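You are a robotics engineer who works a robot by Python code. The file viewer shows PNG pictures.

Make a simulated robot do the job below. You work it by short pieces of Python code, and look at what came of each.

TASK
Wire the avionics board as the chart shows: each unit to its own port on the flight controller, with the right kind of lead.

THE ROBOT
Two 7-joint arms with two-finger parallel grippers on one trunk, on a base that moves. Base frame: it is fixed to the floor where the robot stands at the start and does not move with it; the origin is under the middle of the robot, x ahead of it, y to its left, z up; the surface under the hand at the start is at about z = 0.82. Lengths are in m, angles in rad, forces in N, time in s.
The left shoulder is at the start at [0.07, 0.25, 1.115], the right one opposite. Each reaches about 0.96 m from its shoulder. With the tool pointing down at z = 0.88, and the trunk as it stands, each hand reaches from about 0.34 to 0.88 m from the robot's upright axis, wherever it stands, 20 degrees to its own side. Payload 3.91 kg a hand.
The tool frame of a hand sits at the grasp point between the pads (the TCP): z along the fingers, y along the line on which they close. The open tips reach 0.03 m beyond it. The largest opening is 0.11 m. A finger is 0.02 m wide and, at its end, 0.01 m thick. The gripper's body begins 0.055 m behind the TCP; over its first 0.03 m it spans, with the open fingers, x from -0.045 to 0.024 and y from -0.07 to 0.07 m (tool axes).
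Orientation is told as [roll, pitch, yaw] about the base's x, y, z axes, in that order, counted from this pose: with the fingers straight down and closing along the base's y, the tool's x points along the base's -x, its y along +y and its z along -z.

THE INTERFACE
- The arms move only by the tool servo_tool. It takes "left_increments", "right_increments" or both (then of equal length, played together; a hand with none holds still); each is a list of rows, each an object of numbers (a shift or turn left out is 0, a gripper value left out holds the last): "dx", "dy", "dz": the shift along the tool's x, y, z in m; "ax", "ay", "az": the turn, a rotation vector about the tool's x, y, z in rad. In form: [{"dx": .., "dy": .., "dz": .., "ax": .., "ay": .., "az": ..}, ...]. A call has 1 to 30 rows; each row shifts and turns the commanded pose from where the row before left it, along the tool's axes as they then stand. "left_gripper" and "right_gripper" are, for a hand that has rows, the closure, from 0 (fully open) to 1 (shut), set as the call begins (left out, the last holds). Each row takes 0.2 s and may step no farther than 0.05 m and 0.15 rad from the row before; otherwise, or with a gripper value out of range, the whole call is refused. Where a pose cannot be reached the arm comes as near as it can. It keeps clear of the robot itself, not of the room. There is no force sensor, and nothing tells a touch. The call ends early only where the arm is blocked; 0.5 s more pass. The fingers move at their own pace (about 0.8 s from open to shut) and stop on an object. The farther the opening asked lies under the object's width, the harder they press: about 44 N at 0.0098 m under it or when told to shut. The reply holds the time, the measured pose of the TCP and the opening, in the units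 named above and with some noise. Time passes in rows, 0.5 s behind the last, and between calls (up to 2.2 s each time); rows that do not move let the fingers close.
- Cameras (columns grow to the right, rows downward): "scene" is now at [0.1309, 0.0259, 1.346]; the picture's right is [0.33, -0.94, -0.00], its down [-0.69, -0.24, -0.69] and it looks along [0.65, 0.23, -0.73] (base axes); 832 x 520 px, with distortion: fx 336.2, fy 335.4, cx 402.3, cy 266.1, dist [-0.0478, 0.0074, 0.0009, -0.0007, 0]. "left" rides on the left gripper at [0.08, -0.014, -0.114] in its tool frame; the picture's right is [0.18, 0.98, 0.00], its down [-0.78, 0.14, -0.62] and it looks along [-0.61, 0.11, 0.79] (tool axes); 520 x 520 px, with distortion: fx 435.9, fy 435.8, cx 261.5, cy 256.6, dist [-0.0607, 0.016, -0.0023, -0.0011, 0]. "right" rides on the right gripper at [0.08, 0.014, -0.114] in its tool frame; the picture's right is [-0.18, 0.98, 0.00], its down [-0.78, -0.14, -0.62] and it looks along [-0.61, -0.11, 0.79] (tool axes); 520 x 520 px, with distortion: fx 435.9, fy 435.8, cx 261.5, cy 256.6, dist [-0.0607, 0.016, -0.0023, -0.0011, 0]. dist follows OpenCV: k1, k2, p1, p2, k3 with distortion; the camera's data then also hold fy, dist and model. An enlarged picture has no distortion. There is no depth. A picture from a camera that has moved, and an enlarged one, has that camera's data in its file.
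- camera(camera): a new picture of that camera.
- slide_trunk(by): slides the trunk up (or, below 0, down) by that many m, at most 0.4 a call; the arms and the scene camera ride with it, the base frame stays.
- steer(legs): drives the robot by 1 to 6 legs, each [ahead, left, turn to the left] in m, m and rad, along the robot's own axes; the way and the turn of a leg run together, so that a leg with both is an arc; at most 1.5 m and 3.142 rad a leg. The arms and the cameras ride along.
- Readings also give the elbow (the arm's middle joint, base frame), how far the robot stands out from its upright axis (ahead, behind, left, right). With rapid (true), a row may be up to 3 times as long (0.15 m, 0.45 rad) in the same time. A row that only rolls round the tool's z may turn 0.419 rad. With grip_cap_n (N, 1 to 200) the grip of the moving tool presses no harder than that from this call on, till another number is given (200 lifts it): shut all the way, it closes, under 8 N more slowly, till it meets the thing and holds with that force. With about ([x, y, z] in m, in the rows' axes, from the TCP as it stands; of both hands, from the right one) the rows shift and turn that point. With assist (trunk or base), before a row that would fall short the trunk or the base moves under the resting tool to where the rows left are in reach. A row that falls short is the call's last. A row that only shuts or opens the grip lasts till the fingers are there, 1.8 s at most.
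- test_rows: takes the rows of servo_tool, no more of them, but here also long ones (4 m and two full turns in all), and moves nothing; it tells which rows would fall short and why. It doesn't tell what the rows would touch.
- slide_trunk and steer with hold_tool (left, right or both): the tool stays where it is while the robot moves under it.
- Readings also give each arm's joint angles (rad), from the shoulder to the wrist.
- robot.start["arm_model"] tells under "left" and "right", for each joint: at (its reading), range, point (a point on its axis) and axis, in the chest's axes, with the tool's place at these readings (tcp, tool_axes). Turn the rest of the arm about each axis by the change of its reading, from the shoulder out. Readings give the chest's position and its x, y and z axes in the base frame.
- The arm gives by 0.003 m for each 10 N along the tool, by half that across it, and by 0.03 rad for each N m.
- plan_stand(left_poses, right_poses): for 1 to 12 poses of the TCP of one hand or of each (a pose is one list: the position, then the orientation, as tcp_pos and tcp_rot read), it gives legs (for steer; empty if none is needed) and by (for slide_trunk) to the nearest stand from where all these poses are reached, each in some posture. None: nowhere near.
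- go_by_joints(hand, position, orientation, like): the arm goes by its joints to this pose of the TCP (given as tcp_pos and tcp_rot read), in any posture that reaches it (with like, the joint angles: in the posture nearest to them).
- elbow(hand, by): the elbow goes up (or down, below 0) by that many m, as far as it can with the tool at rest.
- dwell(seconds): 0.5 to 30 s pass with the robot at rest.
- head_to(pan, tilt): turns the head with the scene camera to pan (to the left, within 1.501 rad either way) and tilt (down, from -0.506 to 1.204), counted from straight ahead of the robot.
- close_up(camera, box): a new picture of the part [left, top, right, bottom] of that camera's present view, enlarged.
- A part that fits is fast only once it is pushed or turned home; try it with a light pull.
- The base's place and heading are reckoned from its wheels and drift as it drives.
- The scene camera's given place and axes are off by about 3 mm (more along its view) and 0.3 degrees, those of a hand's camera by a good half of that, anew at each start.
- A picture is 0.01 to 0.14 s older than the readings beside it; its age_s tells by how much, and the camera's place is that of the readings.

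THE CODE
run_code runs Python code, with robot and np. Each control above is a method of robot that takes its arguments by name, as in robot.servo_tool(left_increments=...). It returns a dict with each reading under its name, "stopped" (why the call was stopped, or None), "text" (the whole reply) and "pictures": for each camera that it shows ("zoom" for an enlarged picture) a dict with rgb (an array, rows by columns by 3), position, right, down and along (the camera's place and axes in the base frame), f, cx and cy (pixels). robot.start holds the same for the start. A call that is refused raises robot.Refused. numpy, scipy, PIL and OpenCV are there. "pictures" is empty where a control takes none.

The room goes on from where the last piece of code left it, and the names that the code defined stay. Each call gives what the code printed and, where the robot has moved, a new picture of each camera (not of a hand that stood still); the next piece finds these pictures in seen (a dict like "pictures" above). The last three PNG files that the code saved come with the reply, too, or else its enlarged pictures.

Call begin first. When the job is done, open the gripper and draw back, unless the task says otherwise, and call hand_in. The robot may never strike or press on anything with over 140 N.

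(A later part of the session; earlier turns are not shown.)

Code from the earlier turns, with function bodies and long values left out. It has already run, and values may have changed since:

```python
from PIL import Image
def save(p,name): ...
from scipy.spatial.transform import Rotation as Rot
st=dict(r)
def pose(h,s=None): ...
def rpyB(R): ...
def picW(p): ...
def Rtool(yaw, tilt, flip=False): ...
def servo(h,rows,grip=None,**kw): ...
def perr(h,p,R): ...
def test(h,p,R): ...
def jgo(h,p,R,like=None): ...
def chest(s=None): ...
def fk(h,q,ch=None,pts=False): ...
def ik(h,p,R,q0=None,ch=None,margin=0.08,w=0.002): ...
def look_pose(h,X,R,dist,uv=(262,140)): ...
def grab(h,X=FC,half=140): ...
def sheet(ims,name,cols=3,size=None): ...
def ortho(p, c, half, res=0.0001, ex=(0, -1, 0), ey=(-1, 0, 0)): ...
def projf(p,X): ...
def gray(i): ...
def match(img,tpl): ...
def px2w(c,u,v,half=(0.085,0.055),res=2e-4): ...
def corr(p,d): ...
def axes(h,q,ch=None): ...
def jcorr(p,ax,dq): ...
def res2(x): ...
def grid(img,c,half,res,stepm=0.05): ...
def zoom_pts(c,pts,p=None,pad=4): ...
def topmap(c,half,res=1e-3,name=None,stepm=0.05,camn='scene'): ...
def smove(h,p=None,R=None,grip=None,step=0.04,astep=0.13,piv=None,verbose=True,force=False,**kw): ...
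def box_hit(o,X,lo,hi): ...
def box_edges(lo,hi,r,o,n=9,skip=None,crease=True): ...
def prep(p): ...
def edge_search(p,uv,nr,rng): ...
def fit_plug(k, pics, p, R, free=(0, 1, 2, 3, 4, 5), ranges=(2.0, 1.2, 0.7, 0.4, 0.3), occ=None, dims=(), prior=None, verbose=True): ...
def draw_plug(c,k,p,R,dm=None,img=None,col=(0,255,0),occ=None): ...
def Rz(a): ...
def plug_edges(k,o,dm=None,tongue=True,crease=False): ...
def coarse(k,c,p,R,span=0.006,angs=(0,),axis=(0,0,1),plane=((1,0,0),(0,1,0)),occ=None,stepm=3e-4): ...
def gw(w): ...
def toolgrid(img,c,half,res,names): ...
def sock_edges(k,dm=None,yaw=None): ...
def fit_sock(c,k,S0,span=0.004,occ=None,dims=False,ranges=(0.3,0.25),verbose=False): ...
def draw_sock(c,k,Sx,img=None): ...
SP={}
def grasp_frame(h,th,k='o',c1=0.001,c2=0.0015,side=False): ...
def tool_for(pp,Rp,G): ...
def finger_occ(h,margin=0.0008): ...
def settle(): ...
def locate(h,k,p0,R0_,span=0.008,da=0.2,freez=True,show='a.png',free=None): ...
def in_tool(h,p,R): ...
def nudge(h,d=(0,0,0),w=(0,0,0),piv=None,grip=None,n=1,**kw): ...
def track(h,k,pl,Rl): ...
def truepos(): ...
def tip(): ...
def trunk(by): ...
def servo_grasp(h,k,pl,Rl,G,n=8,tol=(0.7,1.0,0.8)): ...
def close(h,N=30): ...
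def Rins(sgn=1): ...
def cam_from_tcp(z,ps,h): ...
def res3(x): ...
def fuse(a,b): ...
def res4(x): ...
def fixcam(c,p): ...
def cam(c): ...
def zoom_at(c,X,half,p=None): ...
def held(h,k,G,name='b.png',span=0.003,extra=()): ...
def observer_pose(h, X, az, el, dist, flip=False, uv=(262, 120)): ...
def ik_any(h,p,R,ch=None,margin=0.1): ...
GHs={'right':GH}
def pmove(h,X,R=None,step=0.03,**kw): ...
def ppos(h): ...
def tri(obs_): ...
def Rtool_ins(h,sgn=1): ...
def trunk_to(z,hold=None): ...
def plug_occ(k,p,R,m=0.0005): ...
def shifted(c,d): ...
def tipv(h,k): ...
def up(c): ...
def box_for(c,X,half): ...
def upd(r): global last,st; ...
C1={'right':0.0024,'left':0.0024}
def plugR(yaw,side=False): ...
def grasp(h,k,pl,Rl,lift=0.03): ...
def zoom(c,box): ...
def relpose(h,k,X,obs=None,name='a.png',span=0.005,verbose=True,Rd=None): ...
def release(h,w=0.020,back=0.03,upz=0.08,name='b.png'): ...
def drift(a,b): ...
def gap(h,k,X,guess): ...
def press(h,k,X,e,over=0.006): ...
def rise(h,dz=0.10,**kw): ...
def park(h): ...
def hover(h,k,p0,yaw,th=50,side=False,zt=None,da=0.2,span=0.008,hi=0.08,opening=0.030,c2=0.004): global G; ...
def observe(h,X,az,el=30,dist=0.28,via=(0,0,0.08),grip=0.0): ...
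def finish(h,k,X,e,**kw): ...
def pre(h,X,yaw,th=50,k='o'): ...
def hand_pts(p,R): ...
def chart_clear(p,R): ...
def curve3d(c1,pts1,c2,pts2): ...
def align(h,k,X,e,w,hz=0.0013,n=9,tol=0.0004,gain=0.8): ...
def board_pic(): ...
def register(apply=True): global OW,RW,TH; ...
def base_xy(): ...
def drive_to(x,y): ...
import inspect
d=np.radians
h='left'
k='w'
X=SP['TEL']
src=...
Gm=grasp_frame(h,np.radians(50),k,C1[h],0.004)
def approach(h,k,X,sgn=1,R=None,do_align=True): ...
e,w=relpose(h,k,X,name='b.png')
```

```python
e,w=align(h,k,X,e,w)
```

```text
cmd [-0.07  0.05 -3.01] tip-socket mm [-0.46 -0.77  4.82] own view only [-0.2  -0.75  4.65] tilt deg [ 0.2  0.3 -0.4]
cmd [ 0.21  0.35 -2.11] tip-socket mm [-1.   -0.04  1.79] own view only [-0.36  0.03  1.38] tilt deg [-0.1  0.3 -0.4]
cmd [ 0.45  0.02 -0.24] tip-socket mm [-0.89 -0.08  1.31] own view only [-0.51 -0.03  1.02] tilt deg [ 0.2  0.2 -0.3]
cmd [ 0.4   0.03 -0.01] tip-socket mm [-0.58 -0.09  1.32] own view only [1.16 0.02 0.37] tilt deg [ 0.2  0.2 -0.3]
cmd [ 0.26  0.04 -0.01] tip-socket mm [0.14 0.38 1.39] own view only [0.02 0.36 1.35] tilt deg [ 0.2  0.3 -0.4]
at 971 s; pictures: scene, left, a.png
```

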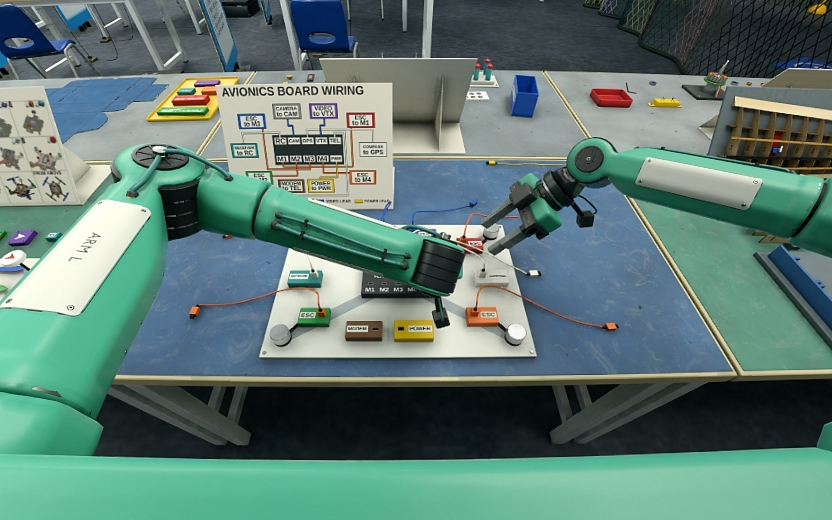

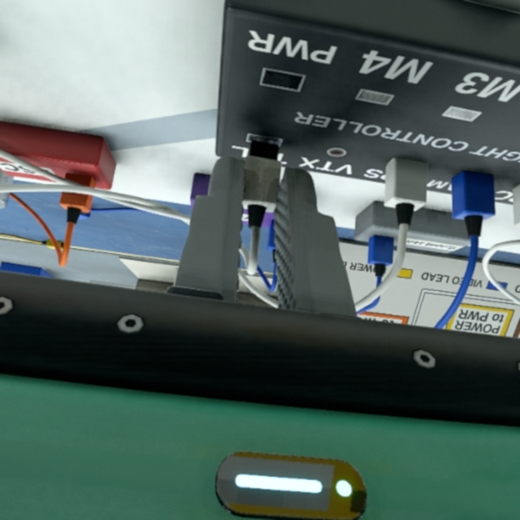

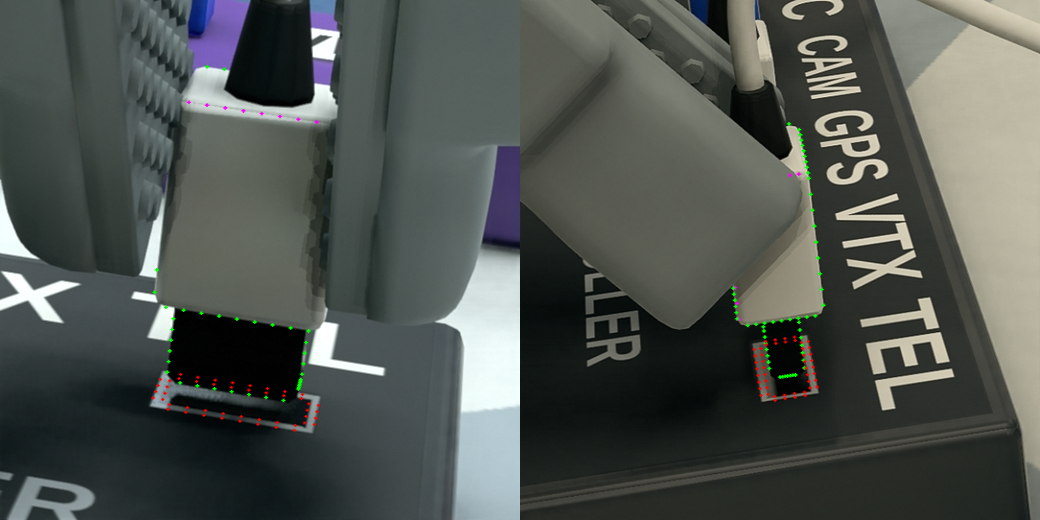

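```python
ok=finish(h,k,X,e,w=0.018)
```

```text
gap mm 5.81
gap mm 0.09
gap mm -0.01 overtravel 0.0080
light pull: gap mm -0.00
ok True
released gap 0.05
at 977 s; pictures: scene, left, a.png, b.png
```

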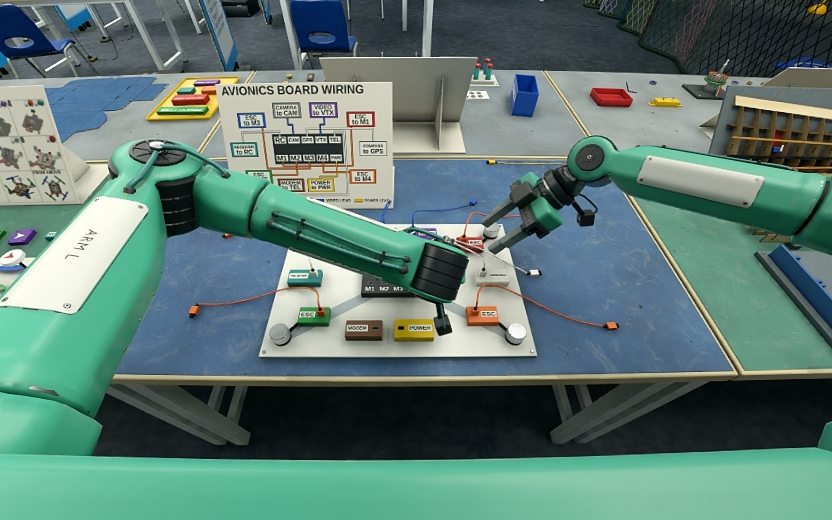

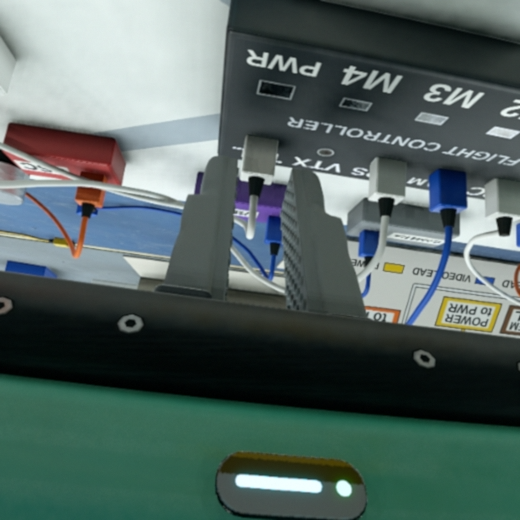

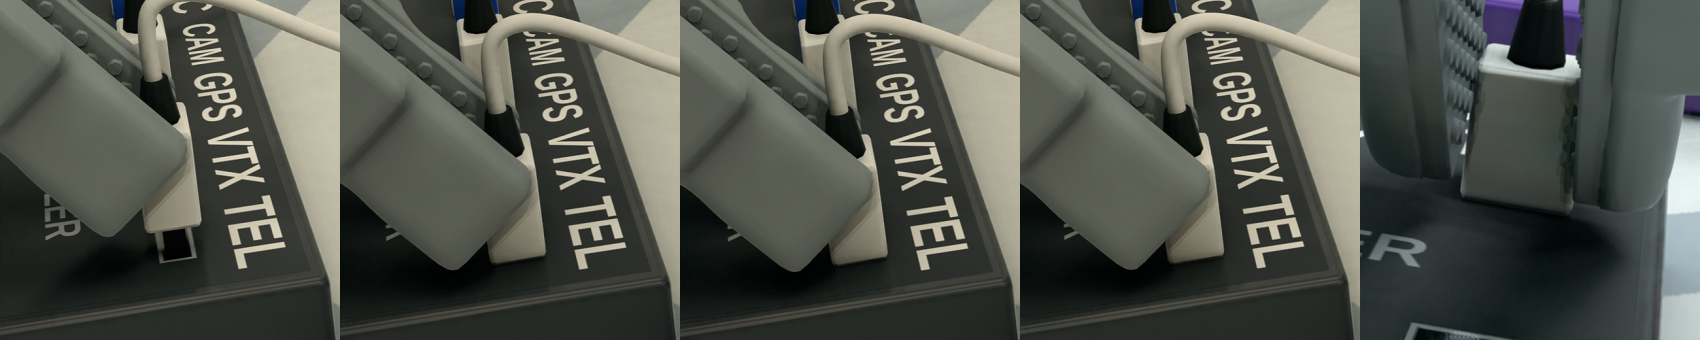

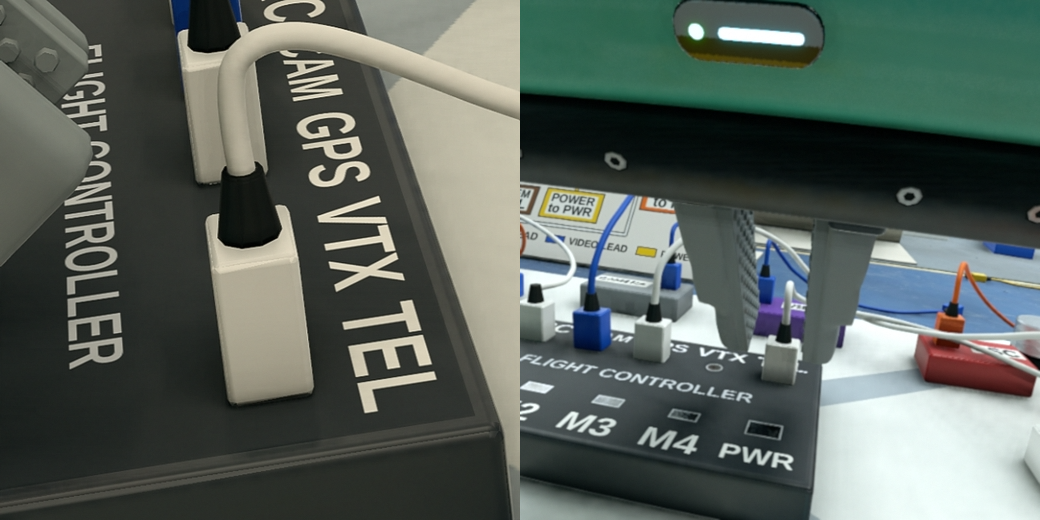

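```python
servo(h,[dict(dz=-0.015)]*2)
rise('left',0.12); rise('right',0.10); park('left'); park('right')
z=zoom('scene',[330,170,600,340]); save(z,'z.png')
for hh in ('right','left'):
    p,R=pre(hh,[0.828,-0.208,0.825],d(-42),th=50,k='b'); print(hh,test(hh,p,R)[:300])
print(st['chest position'])
```

```text
right every row is in reach
left every row is in reach
[0.0328, -0.0726, 1.192]
at 989 s; pictures: scene, right, left, z.png
```

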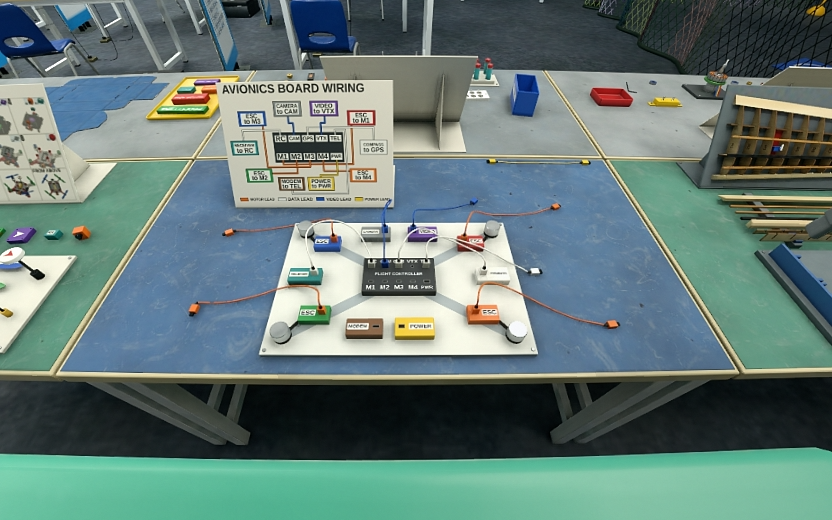

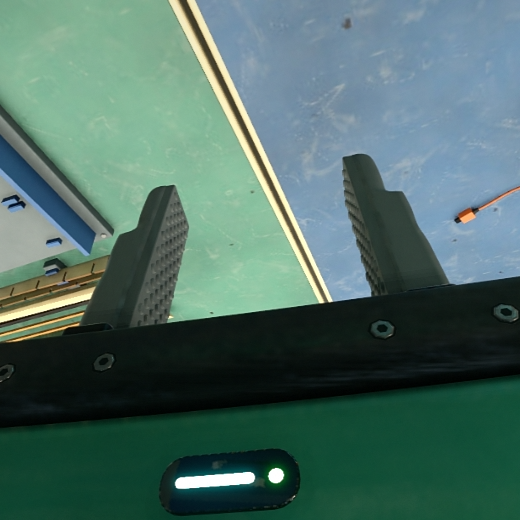

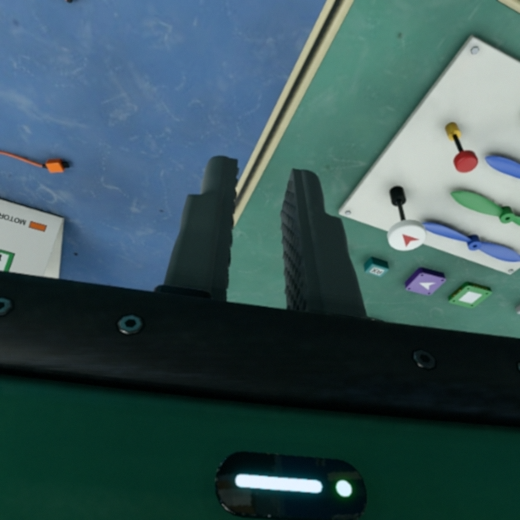

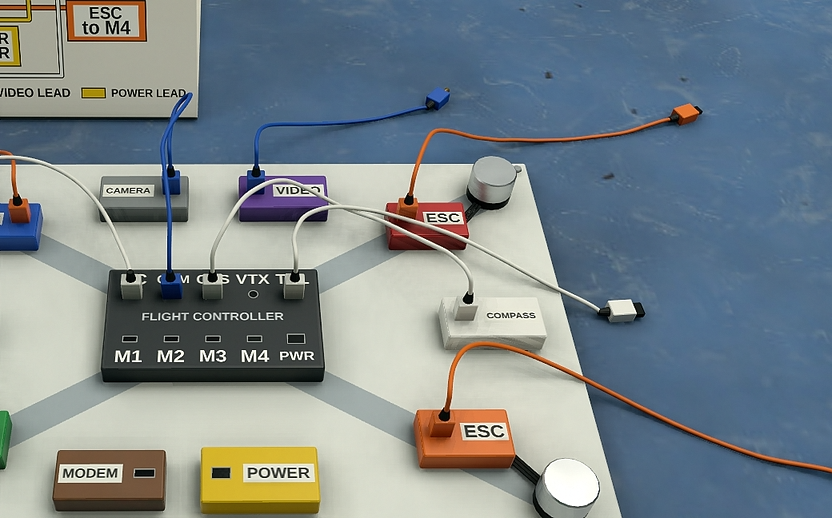

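```python
h='right';k='b'
yaw=d(-42)
smove(h,*pre(h,[0.80,-0.30,1.05],d(-80),th=30,k='b'),grip=gw(0.03))
smove(h,*pre(h,[0.828,-0.208,1.0],yaw,th=45,k='b'))
pl,Rl=hover(h,k,[0.828,-0.208],yaw,th=50,da=0.3,span=.008,opening=.03)
```

```text
right at [ 0.7926 -0.2695  1.0797] err mm [ 2.6 -3.2 -1.3] mrad [-1.  2.  2.] w 0.0296 q [1.752, 0.312, -1.84, 0.906, 1.351, -1.702, -1.203]
right at [ 0.806  -0.1878  1.0254] err mm [-2.   1.4  0.3] mrad [-0.  1.  0.] w 0.0296 q [1.744, 0.298, -1.991, 1.218, 1.056, -1.372, -1.365]
right at [ 0.8043 -0.1871  0.93  ] err mm [-1.1  1.4 -1.2] mrad [1. 1. 4.] w 0.0296 q [1.609, 0.251, -2.065, 1.183, 0.89, -1.319, -1.211]
fit b n 63 median mm 0.040 inl 1.00 {}
plug fixed-z [ 0.8295 -0.2099  0.8245] free [ 0.8293 -0.2097  0.8253] yaw deg -42.3 a_z 0.000
at 997 s; pictures: scene, right, a.png
```

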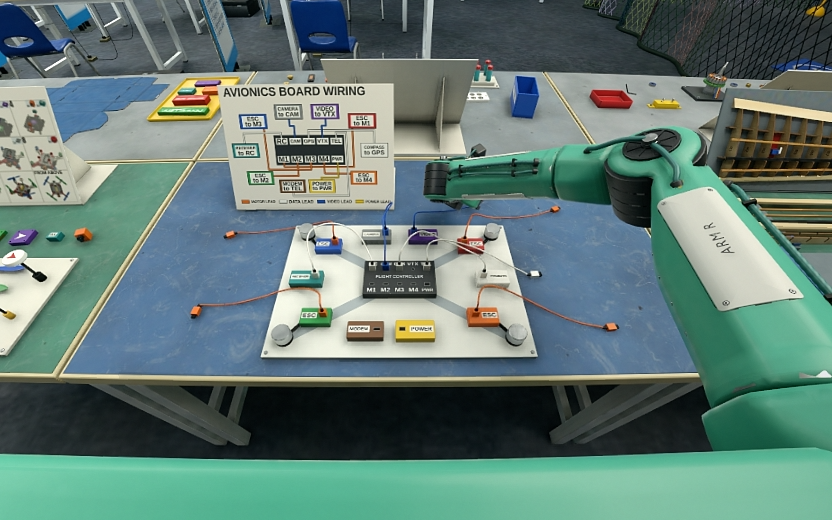

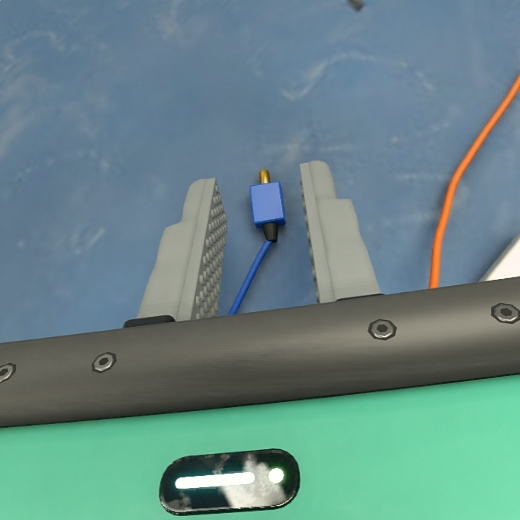

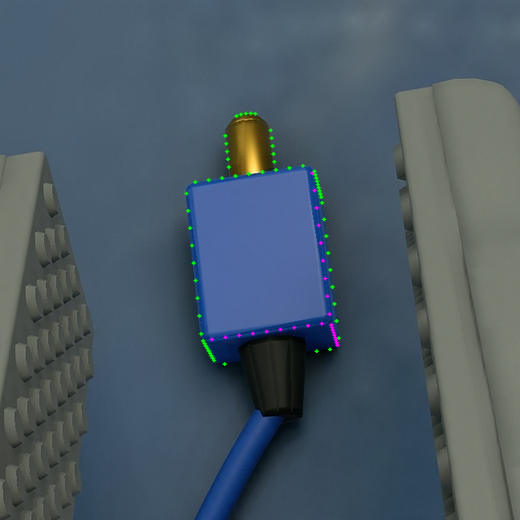

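```python
grasp(h,k,pl,Rl,lift=0.04)
print(ppos(h))
```

```text
grasp err a,side,z mm [-0.1 -1.6 -5.5] mrad [ 4. -0. -2.]
 grasp err a,side,z mm [-0.5  0.2 -0.9] mrad [ 3.  0. -2.]
 grasp err a,side,z mm [-0.6  0.4 -0.5] mrad [ 3.  0. -3.]
fit b n 29 median mm 0.026 inl 1.00 {}
held: in tool [ 0.0016 -0.0001  0.0424] slip mm (a,w,t) [ 0.06  0.11 -1.71] turn deg [-0.  -0.1 -0. ] width 0.0129
[ 0.8298 -0.2111  0.862 ]
at 1001 s; pictures: scene, right, a.png, b.png
```

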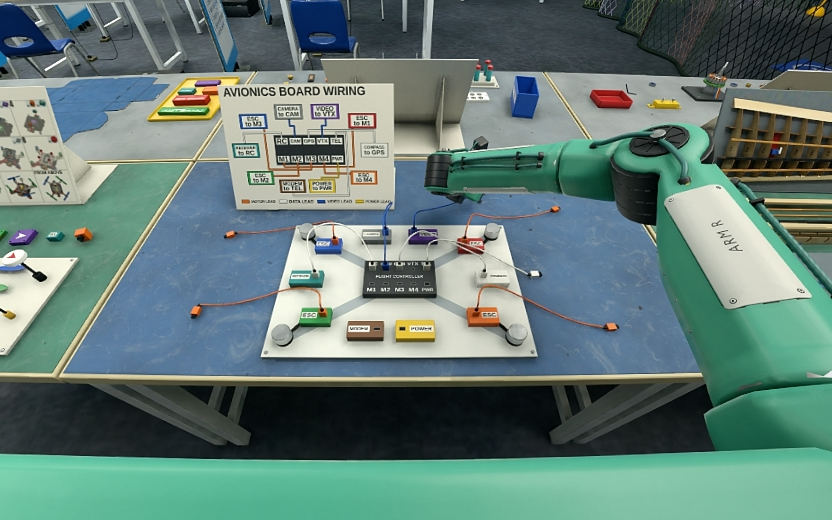

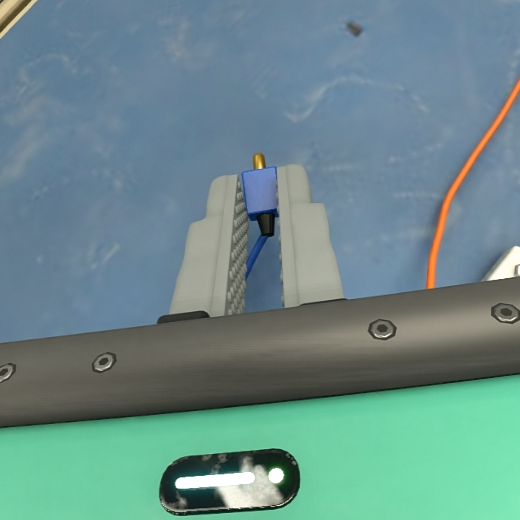

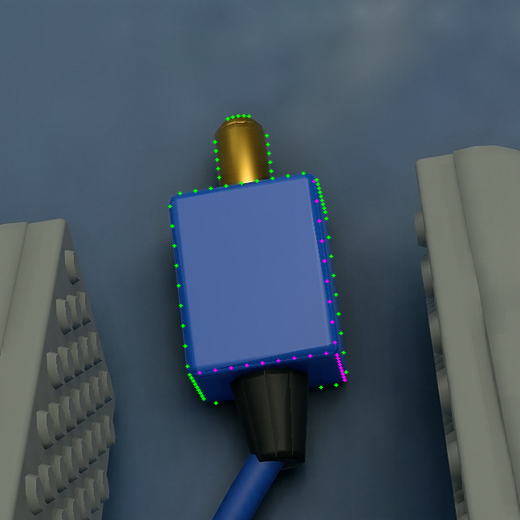

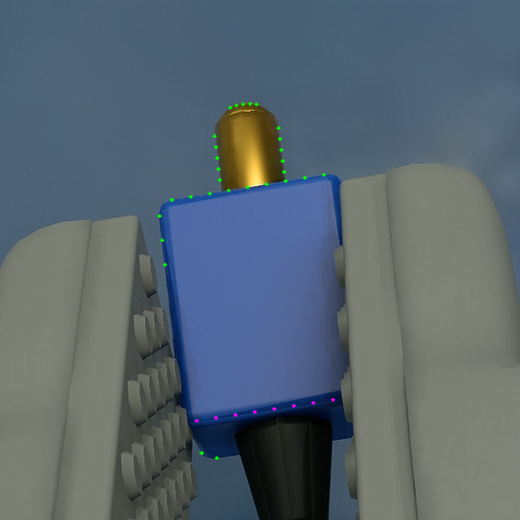

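```python
pmove(h,[0.79,-0.18,0.94],Rtool(d(130),d(-20)),step=0.02)
pmove(h,[0.69,-0.17,1.0],Rtool(d(90),d(20)),step=0.02)
a=zoom('scene',[330,150,600,320])
pmove(h,[0.59,-0.11,1.01],Rtool(d(40),d(40)),step=0.02)
pmove(h,[0.565,-0.035,1.0],Rtool_ins(h),step=0.02)
X=SP['VTX']
save(a,'z.png')
observe('left',X,57,el=33,dist=.29,via=(0,0.04,0.08),grip=gw(0.07))
```

```text
right at [ 0.7787 -0.1651  0.978 ] err mm [ 1.  -2.8  1.3] mrad [2. 3. 5.] w 0.0129 q [1.628, 0.307, -1.803, 1.091, 1.363, -1.433, -1.45]
right at [ 0.6891 -0.1848  1.0416] err mm [ 0.8  1.7 -1.2] mrad [-4. -4. -0.] w 0.0129 q [1.571, 0.656, -1.515, 1.384, 1.829, -1.393, -0.867]
right at [ 0.5695 -0.1252  1.0436] err mm [ 0.5 -1.4 -0.1] mrad [-1.  2. -2.] w 0.0129 q [1.52, 0.887, -1.548, 2.133, 1.124, -0.988, 0.665]
right at [ 0.5406 -0.0339  1.0317] err mm [-1.7 -0.6  1.7] mrad [ 1.  4. -2.] w 0.0129 q [1.52, 0.436, -1.574, 2.129, 0.817, -1.658, 1.667]
left at [0.6365 0.0648 0.9644] err mm [ 0.6 -1.1 -0.8] mrad [ 0.  6. -4.] w 0.0705 q [1.377, 0.487, -1.456, 1.314, 2.019, -1.401, -1.386]
at 1017 s; pictures: scene, right, left, z.png
```

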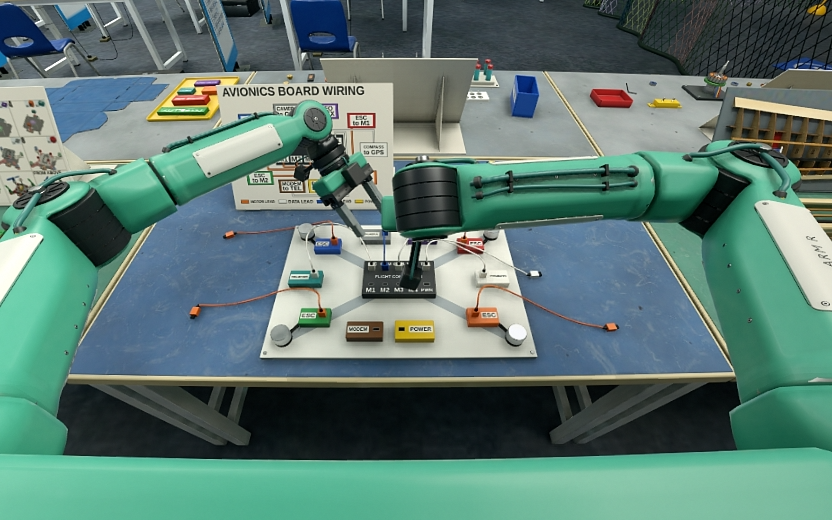

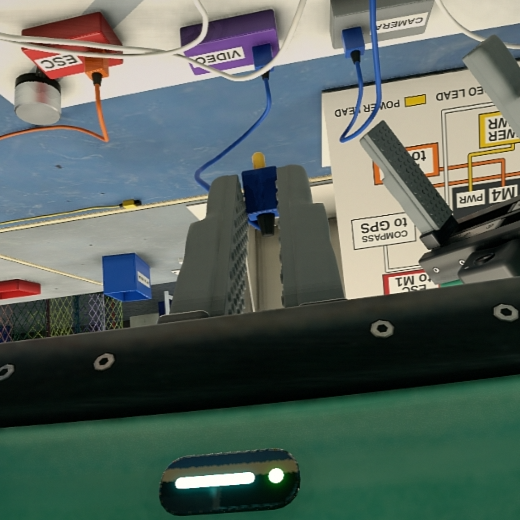

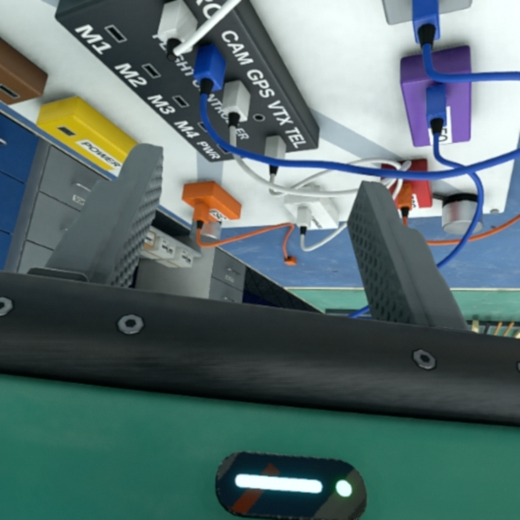

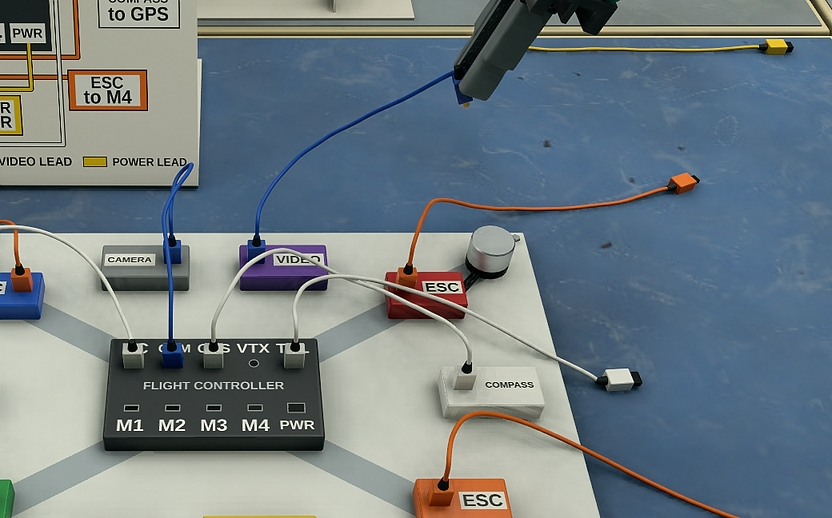

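```python
pmove(h,X+[-0.006,0,0.07],Rtool_ins(h),step=0.02)
Image.fromarray(up(cam('right'))).save('a.png')
pmove(h,X+[-0.002,0,0.035],Rtool_ins(h),step=0.015)
e,w=approach(h,k,X,do_align=False)
```

```text
right at [ 0.548  -0.0302  0.9541] err mm [ 0.2 -0.  -0.7] mrad [ 3.  2. -1.] w 0.0129 q [1.407, 0.419, -1.681, 2.068, 0.651, -1.578, 1.7]
right at [ 0.5533 -0.0306  0.9192] err mm [-1.1  0.4 -0.8] mrad [ 0. -4. -4.] w 0.0129 q [1.351, 0.419, -1.71, 2.026, 0.592, -1.532, 1.698]
right at [ 0.5536 -0.0322  0.9003] err mm [ 0.6  2.  -0.9] mrad [-6.  2.  8.] w 0.0129 q [1.328, 0.415, -1.74, 2.009, 0.548, -1.51, 1.728]
fit b n 29 median mm 0.021 inl 1.00 {}
held: in tool [ 0.0019 -0.0001  0.0422] slip mm (a,w,t) [ 0.13 -0.02  0.4 ] turn deg [-0.  -1.1  0. ] width 0.0129
 tip-socket mm [-1.87 -1.08  7.97] own view only [-1.46 -1.14  7.87] tilt deg [0.2 1.4 0. ]
at 1020 s; pictures: scene, right, a.png, b.png
```

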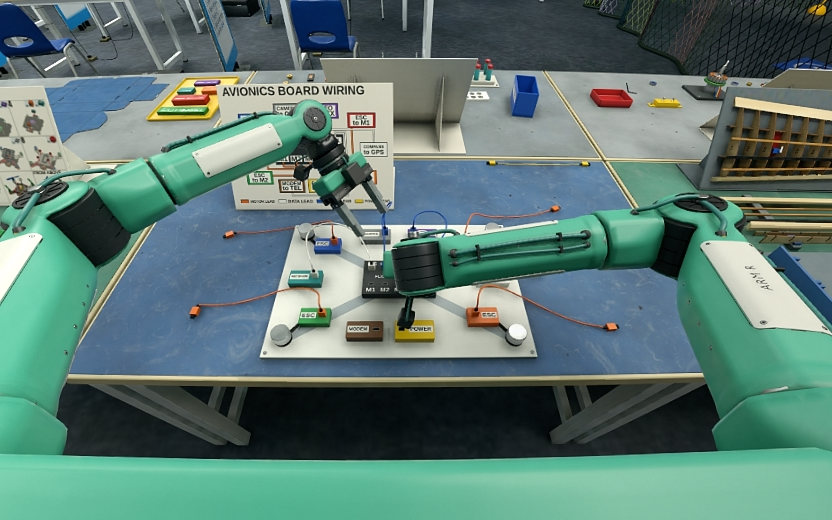

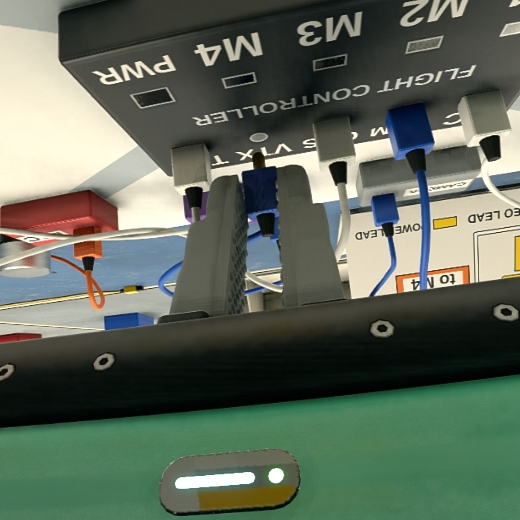

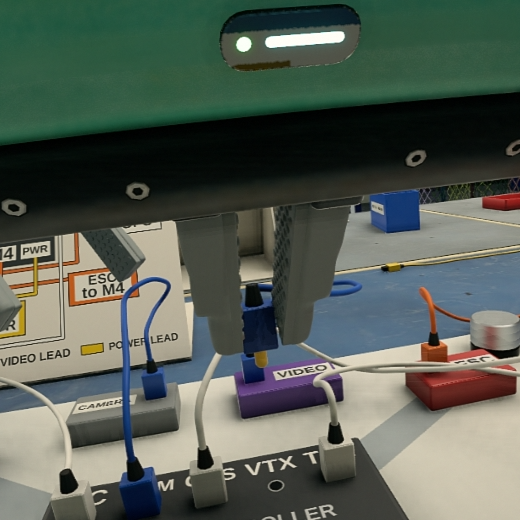

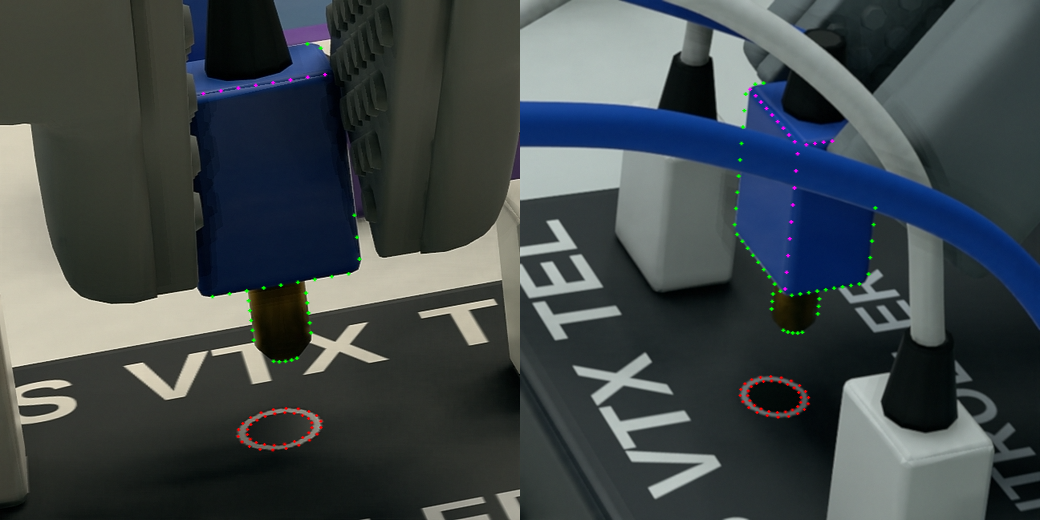

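```python
e,w=align(h,k,X,e,w)
```

```text
cmd [ 1.49  0.87 -4.  ] tip-socket mm [-0.76  0.37  3.87] own view only [-0.26  0.3   3.71] tilt deg [0.3 0.  0. ]
cmd [ 0.34 -0.16 -1.54] tip-socket mm [-0.25  0.37  1.92] own view only [1.3  0.18 1.27] tilt deg [ 0.3 -0.4 -0. ]
cmd [ 0.11 -0.16 -0.31] tip-socket mm [-0.31 -0.18  1.46] own view only [ 0.95 -0.34  0.93] tilt deg [ 0.3 -0.5 -0. ]
at 1022 s; pictures: scene, right, a.png
```

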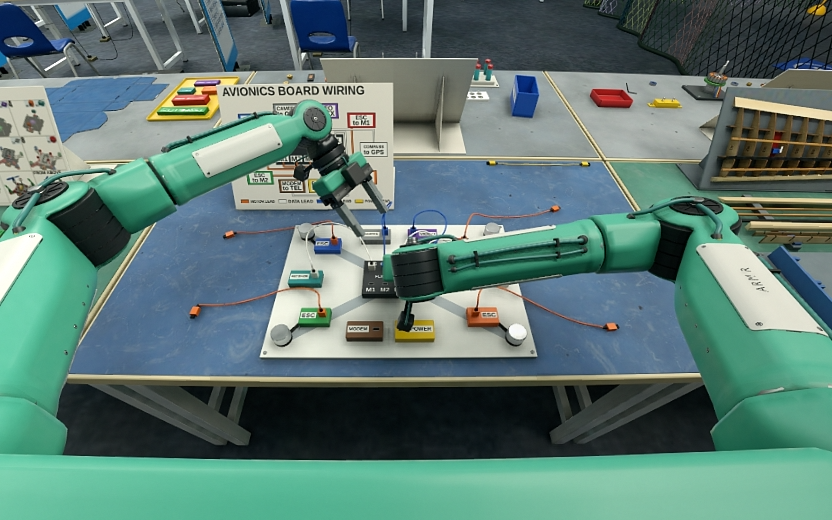

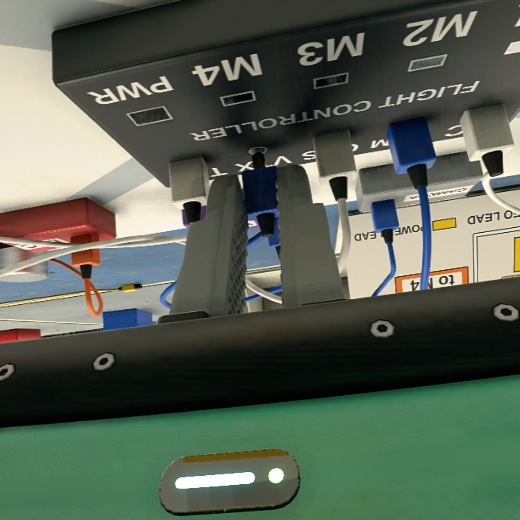

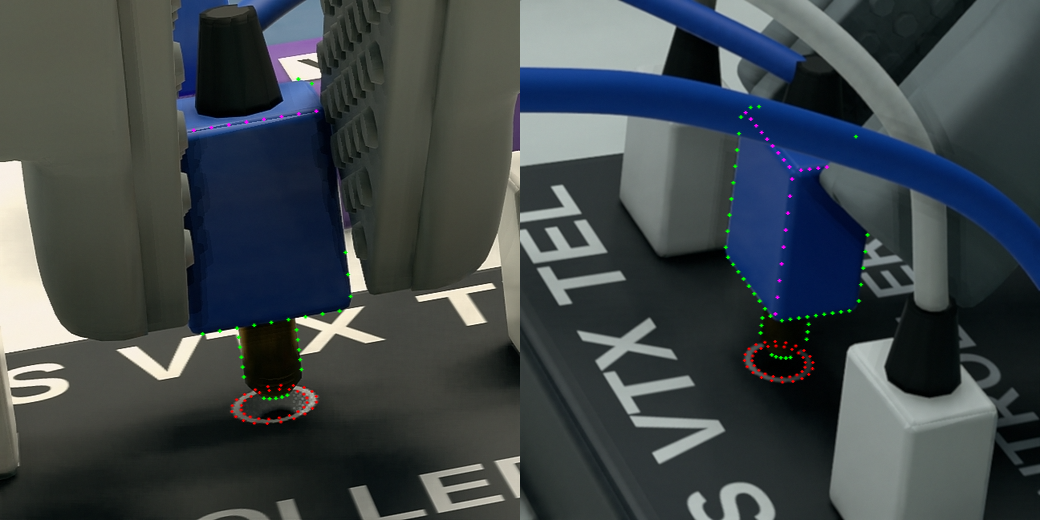

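```python
ok=finish(h,k,X,e,w=0.018)
```

```text
gap mm 5.77
gap mm 0.00
gap mm -0.07 overtravel 0.0080
light pull: gap mm -0.13
ok True
released gap -0.09
at 1028 s; pictures: scene, right, a.png, b.png
```

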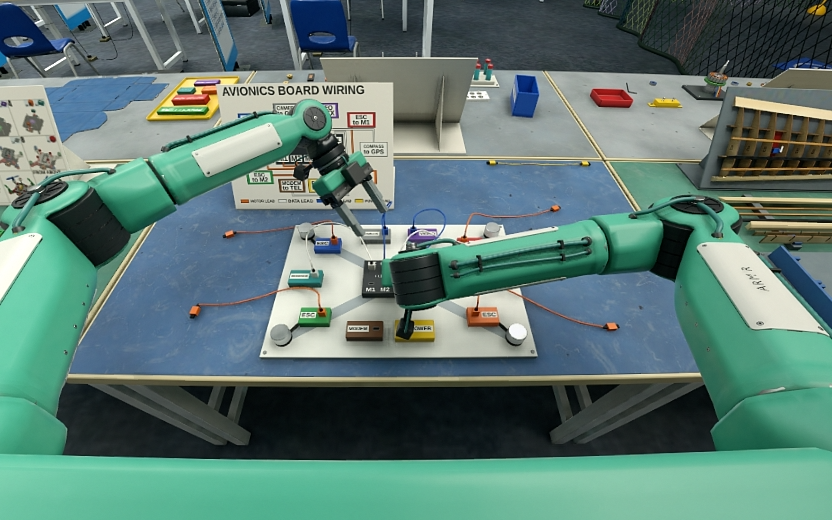

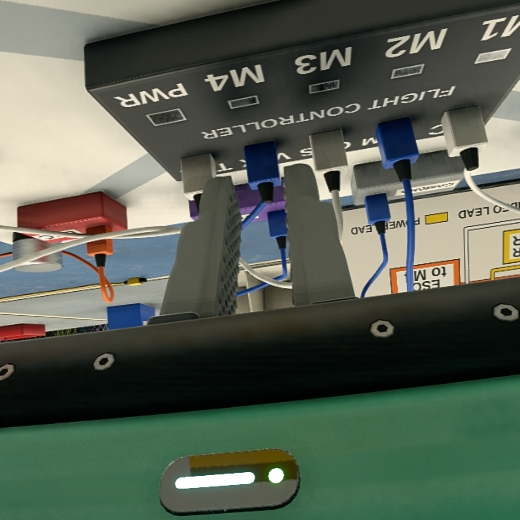

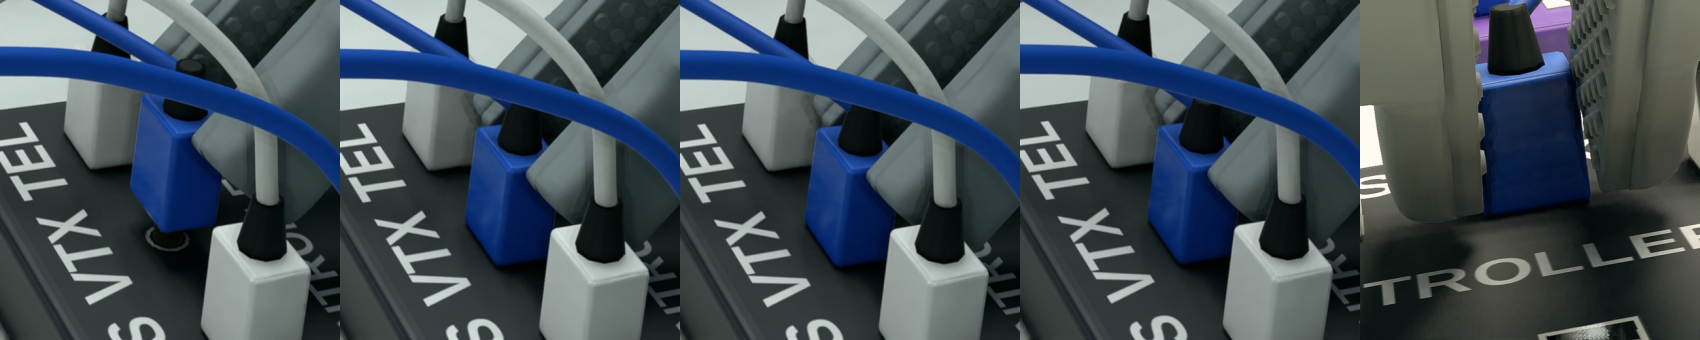

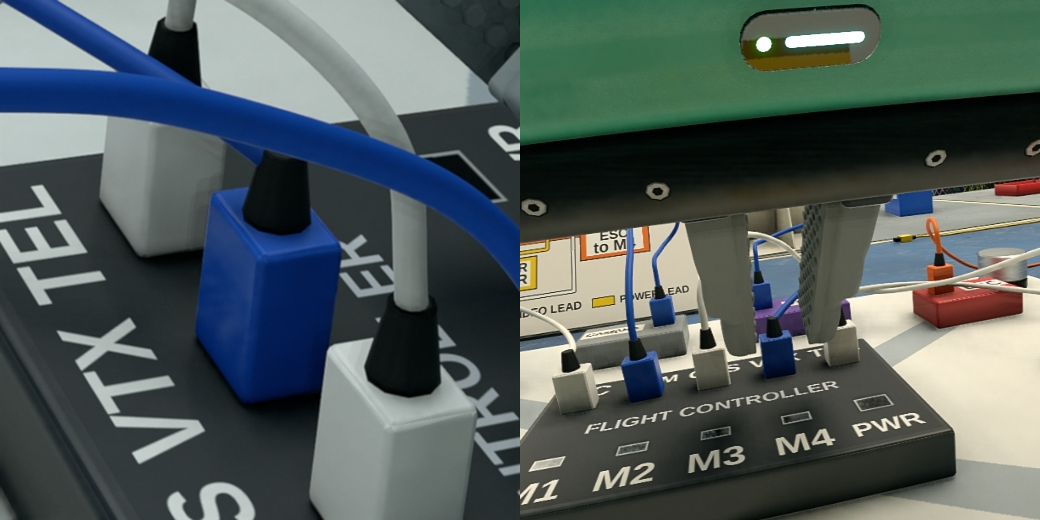

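```python
servo(h,[dict(dz=-0.015)]*2)
rise('right',0.12); rise('left',0.10); park('left'); park('right')
z=zoom('scene',[290,170,560,340]); save(z,'z.png')
h='right';k='o'; yaw=d(-65)
smove(h,*pre(h,[0.80,-0.424,1.0],yaw,th=35))
pl,Rl=hover(h,k,[0.803,-0.428],yaw,th=50,da=0.3,span=.008,opening=.03)
```

```text
right at [ 0.7876 -0.3948  1.0277] err mm [ 0.  -2.5  0. ] mrad [7. 5. 1.] w 0.0179 q [1.559, 0.6, -1.609, 1.124, 0.965, -1.578, -1.475]
right at [ 0.7905 -0.3994  0.929 ] err mm [-1.7  1.7 -0.2] mrad [-1. -6.  1.] w 0.0298 q [1.435, 0.548, -1.73, 1.112, 0.705, -1.504, -1.29]
fit o n 73 median mm 0.034 inl 0.96 {}
plug fixed-z [ 0.8037 -0.4281  0.8245] free [ 0.804  -0.4284  0.8232] yaw deg -67.6 a_z 0.000
at 1047 s; pictures: scene, right, left, z.png, a.png
```

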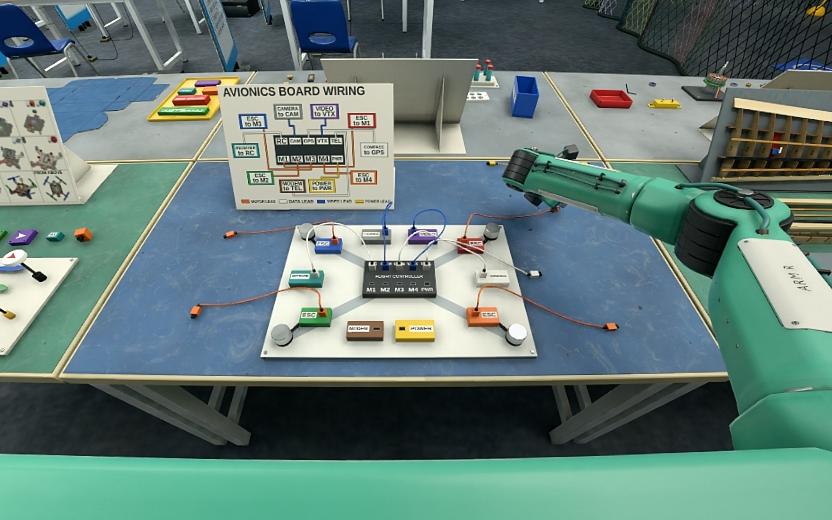

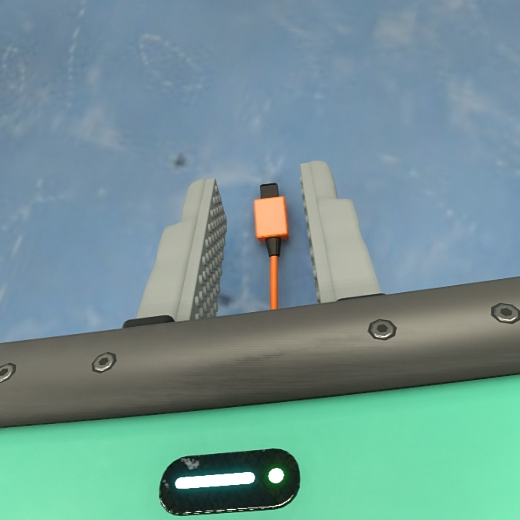

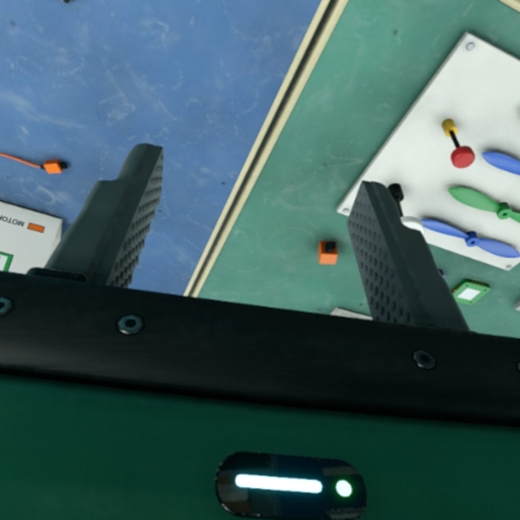

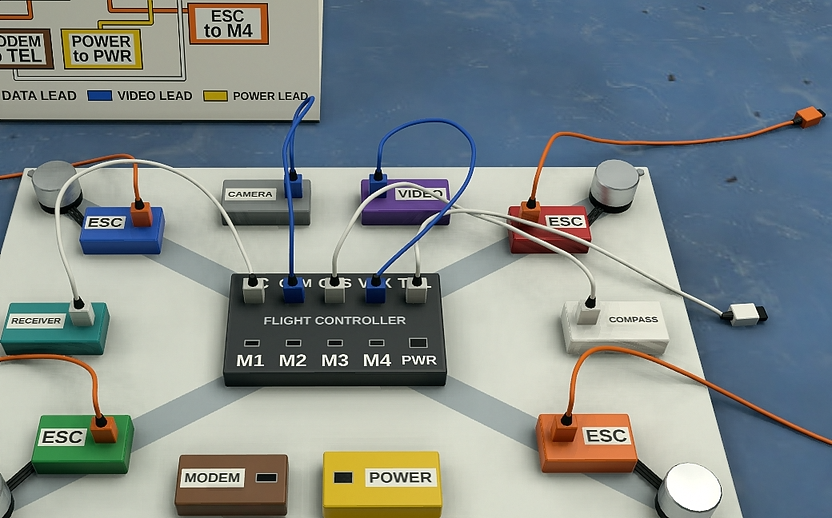

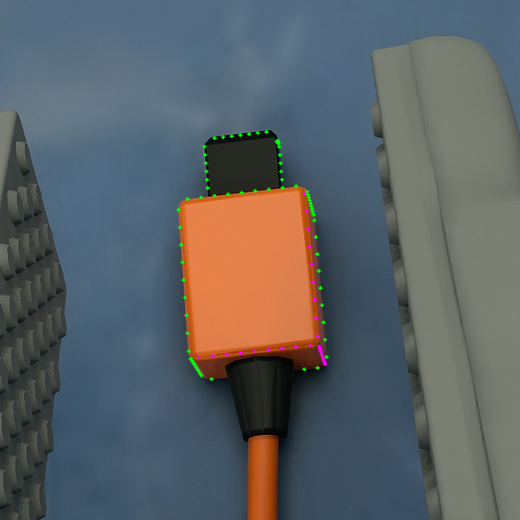

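```python
grasp(h,k,pl,Rl,lift=0.04)
print(ppos(h))
pmove(h,[0.76,-0.39,0.97],Rtool(d(110),d(-10)),step=0.025)
pmove(h,[0.63,-0.33,1.06],Rtool(d(72),d(25)),step=0.025)
```

```text
grasp err a,side,z mm [-1.6  0.1 -5. ] mrad [-0. -1. -2.]
 grasp err a,side,z mm [ 0.5  0.4 -1.2] mrad [ 0. -3. -2.]
 grasp err a,side,z mm [ 0.3 -0.7  0. ] mrad [-0. -1. -2.]
fit o n 38 median mm 0.007 inl 0.97 {}
held: in tool [0.004  0.0002 0.0402] slip mm (a,w,t) [-0.05 -0.21  1.6 ] turn deg [ 0.  -1.1 -0.1] width 0.0128
[ 0.8031 -0.4263  0.8626]
right at [ 0.7563 -0.3793  1.0099] err mm [ 0.1 -0.3 -1. ] mrad [-5.  1. -2.] w 0.0128 q [1.491, 0.654, -1.403, 1.082, 1.286, -1.648, -1.518]
right at [ 0.6266 -0.342   1.0965] err mm [-0.5 -0.7  1.6] mrad [ 1. -5.  2.] w 0.0128 q [1.408, 1.033, -1.154, 1.611, 1.777, -1.515, -0.679]
at 1056 s; pictures: scene, right, a.png, b.png
```

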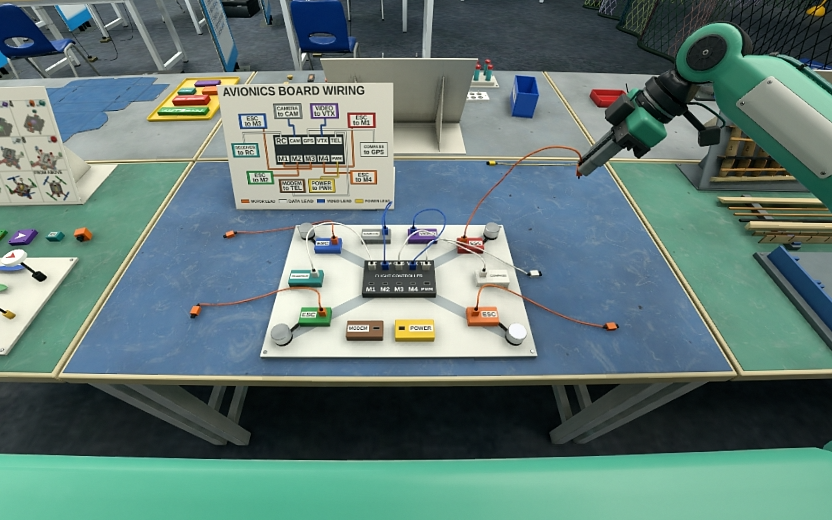

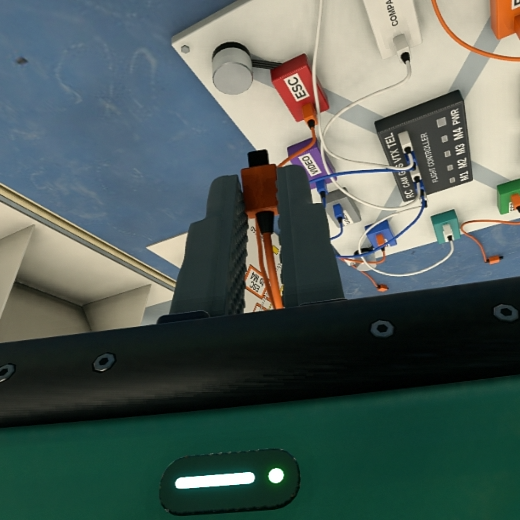

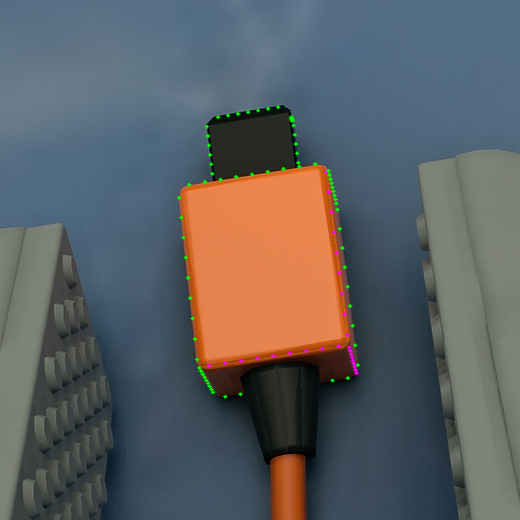

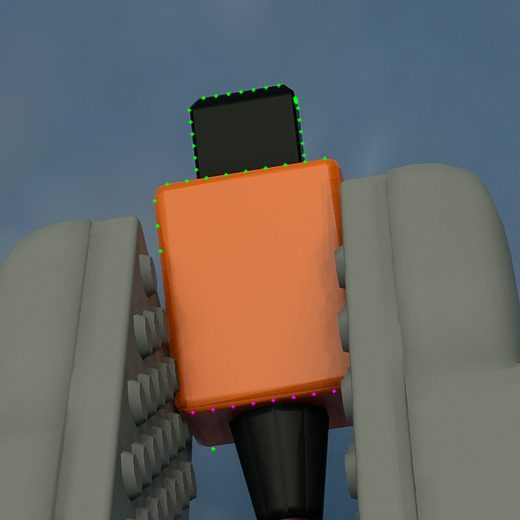

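```python
X=SP['M1']
pmove(h,[0.56,-0.17,1.08],Rtool(d(15),d(40)),step=0.025)
pmove(h,[0.53,-0.01,1.02],Rtool_ins(h),step=0.025)
pmove(h,X+[-0.004,0,0.07],Rtool_ins(h),step=0.02)
observe('left',X,80,el=33,dist=.29,via=(0,0.04,0.08))
Image.fromarray(up(zoom_at('left',X+[0,0,0.04],130))).save('a.png')
```

```text
right at [ 0.5374 -0.1783  1.115 ] err mm [ 0.7  2.2 -1.6] mrad [-0.  2. -3.] w 0.0128 q [1.41, 0.909, -1.182, 2.286, 1.052, -1.487, 1.045]
right at [ 0.5082 -0.0083  1.0525] err mm [-1.6 -1.5  0.4] mrad [ 6. -4. -3.] w 0.0128 q [1.461, 0.347, -1.468, 2.169, 0.803, -1.822, 1.679]
right at [0.514  0.0581 0.9529] err mm [ 0.3 -1.1  0. ] mrad [1. 5. 7.] w 0.0128 q [1.326, 0.185, -1.63, 1.983, 0.599, -1.737, 1.756]
left at [0.5561 0.1672 0.9665] err mm [ 0.9 -1.3 -2.9] mrad [-2.  4.  2.] w 0.1097 q [1.374, 0.916, -1.531, 1.805, 1.948, -1.089, -1.002]
at 1067 s; pictures: scene, right, left, a.png
```

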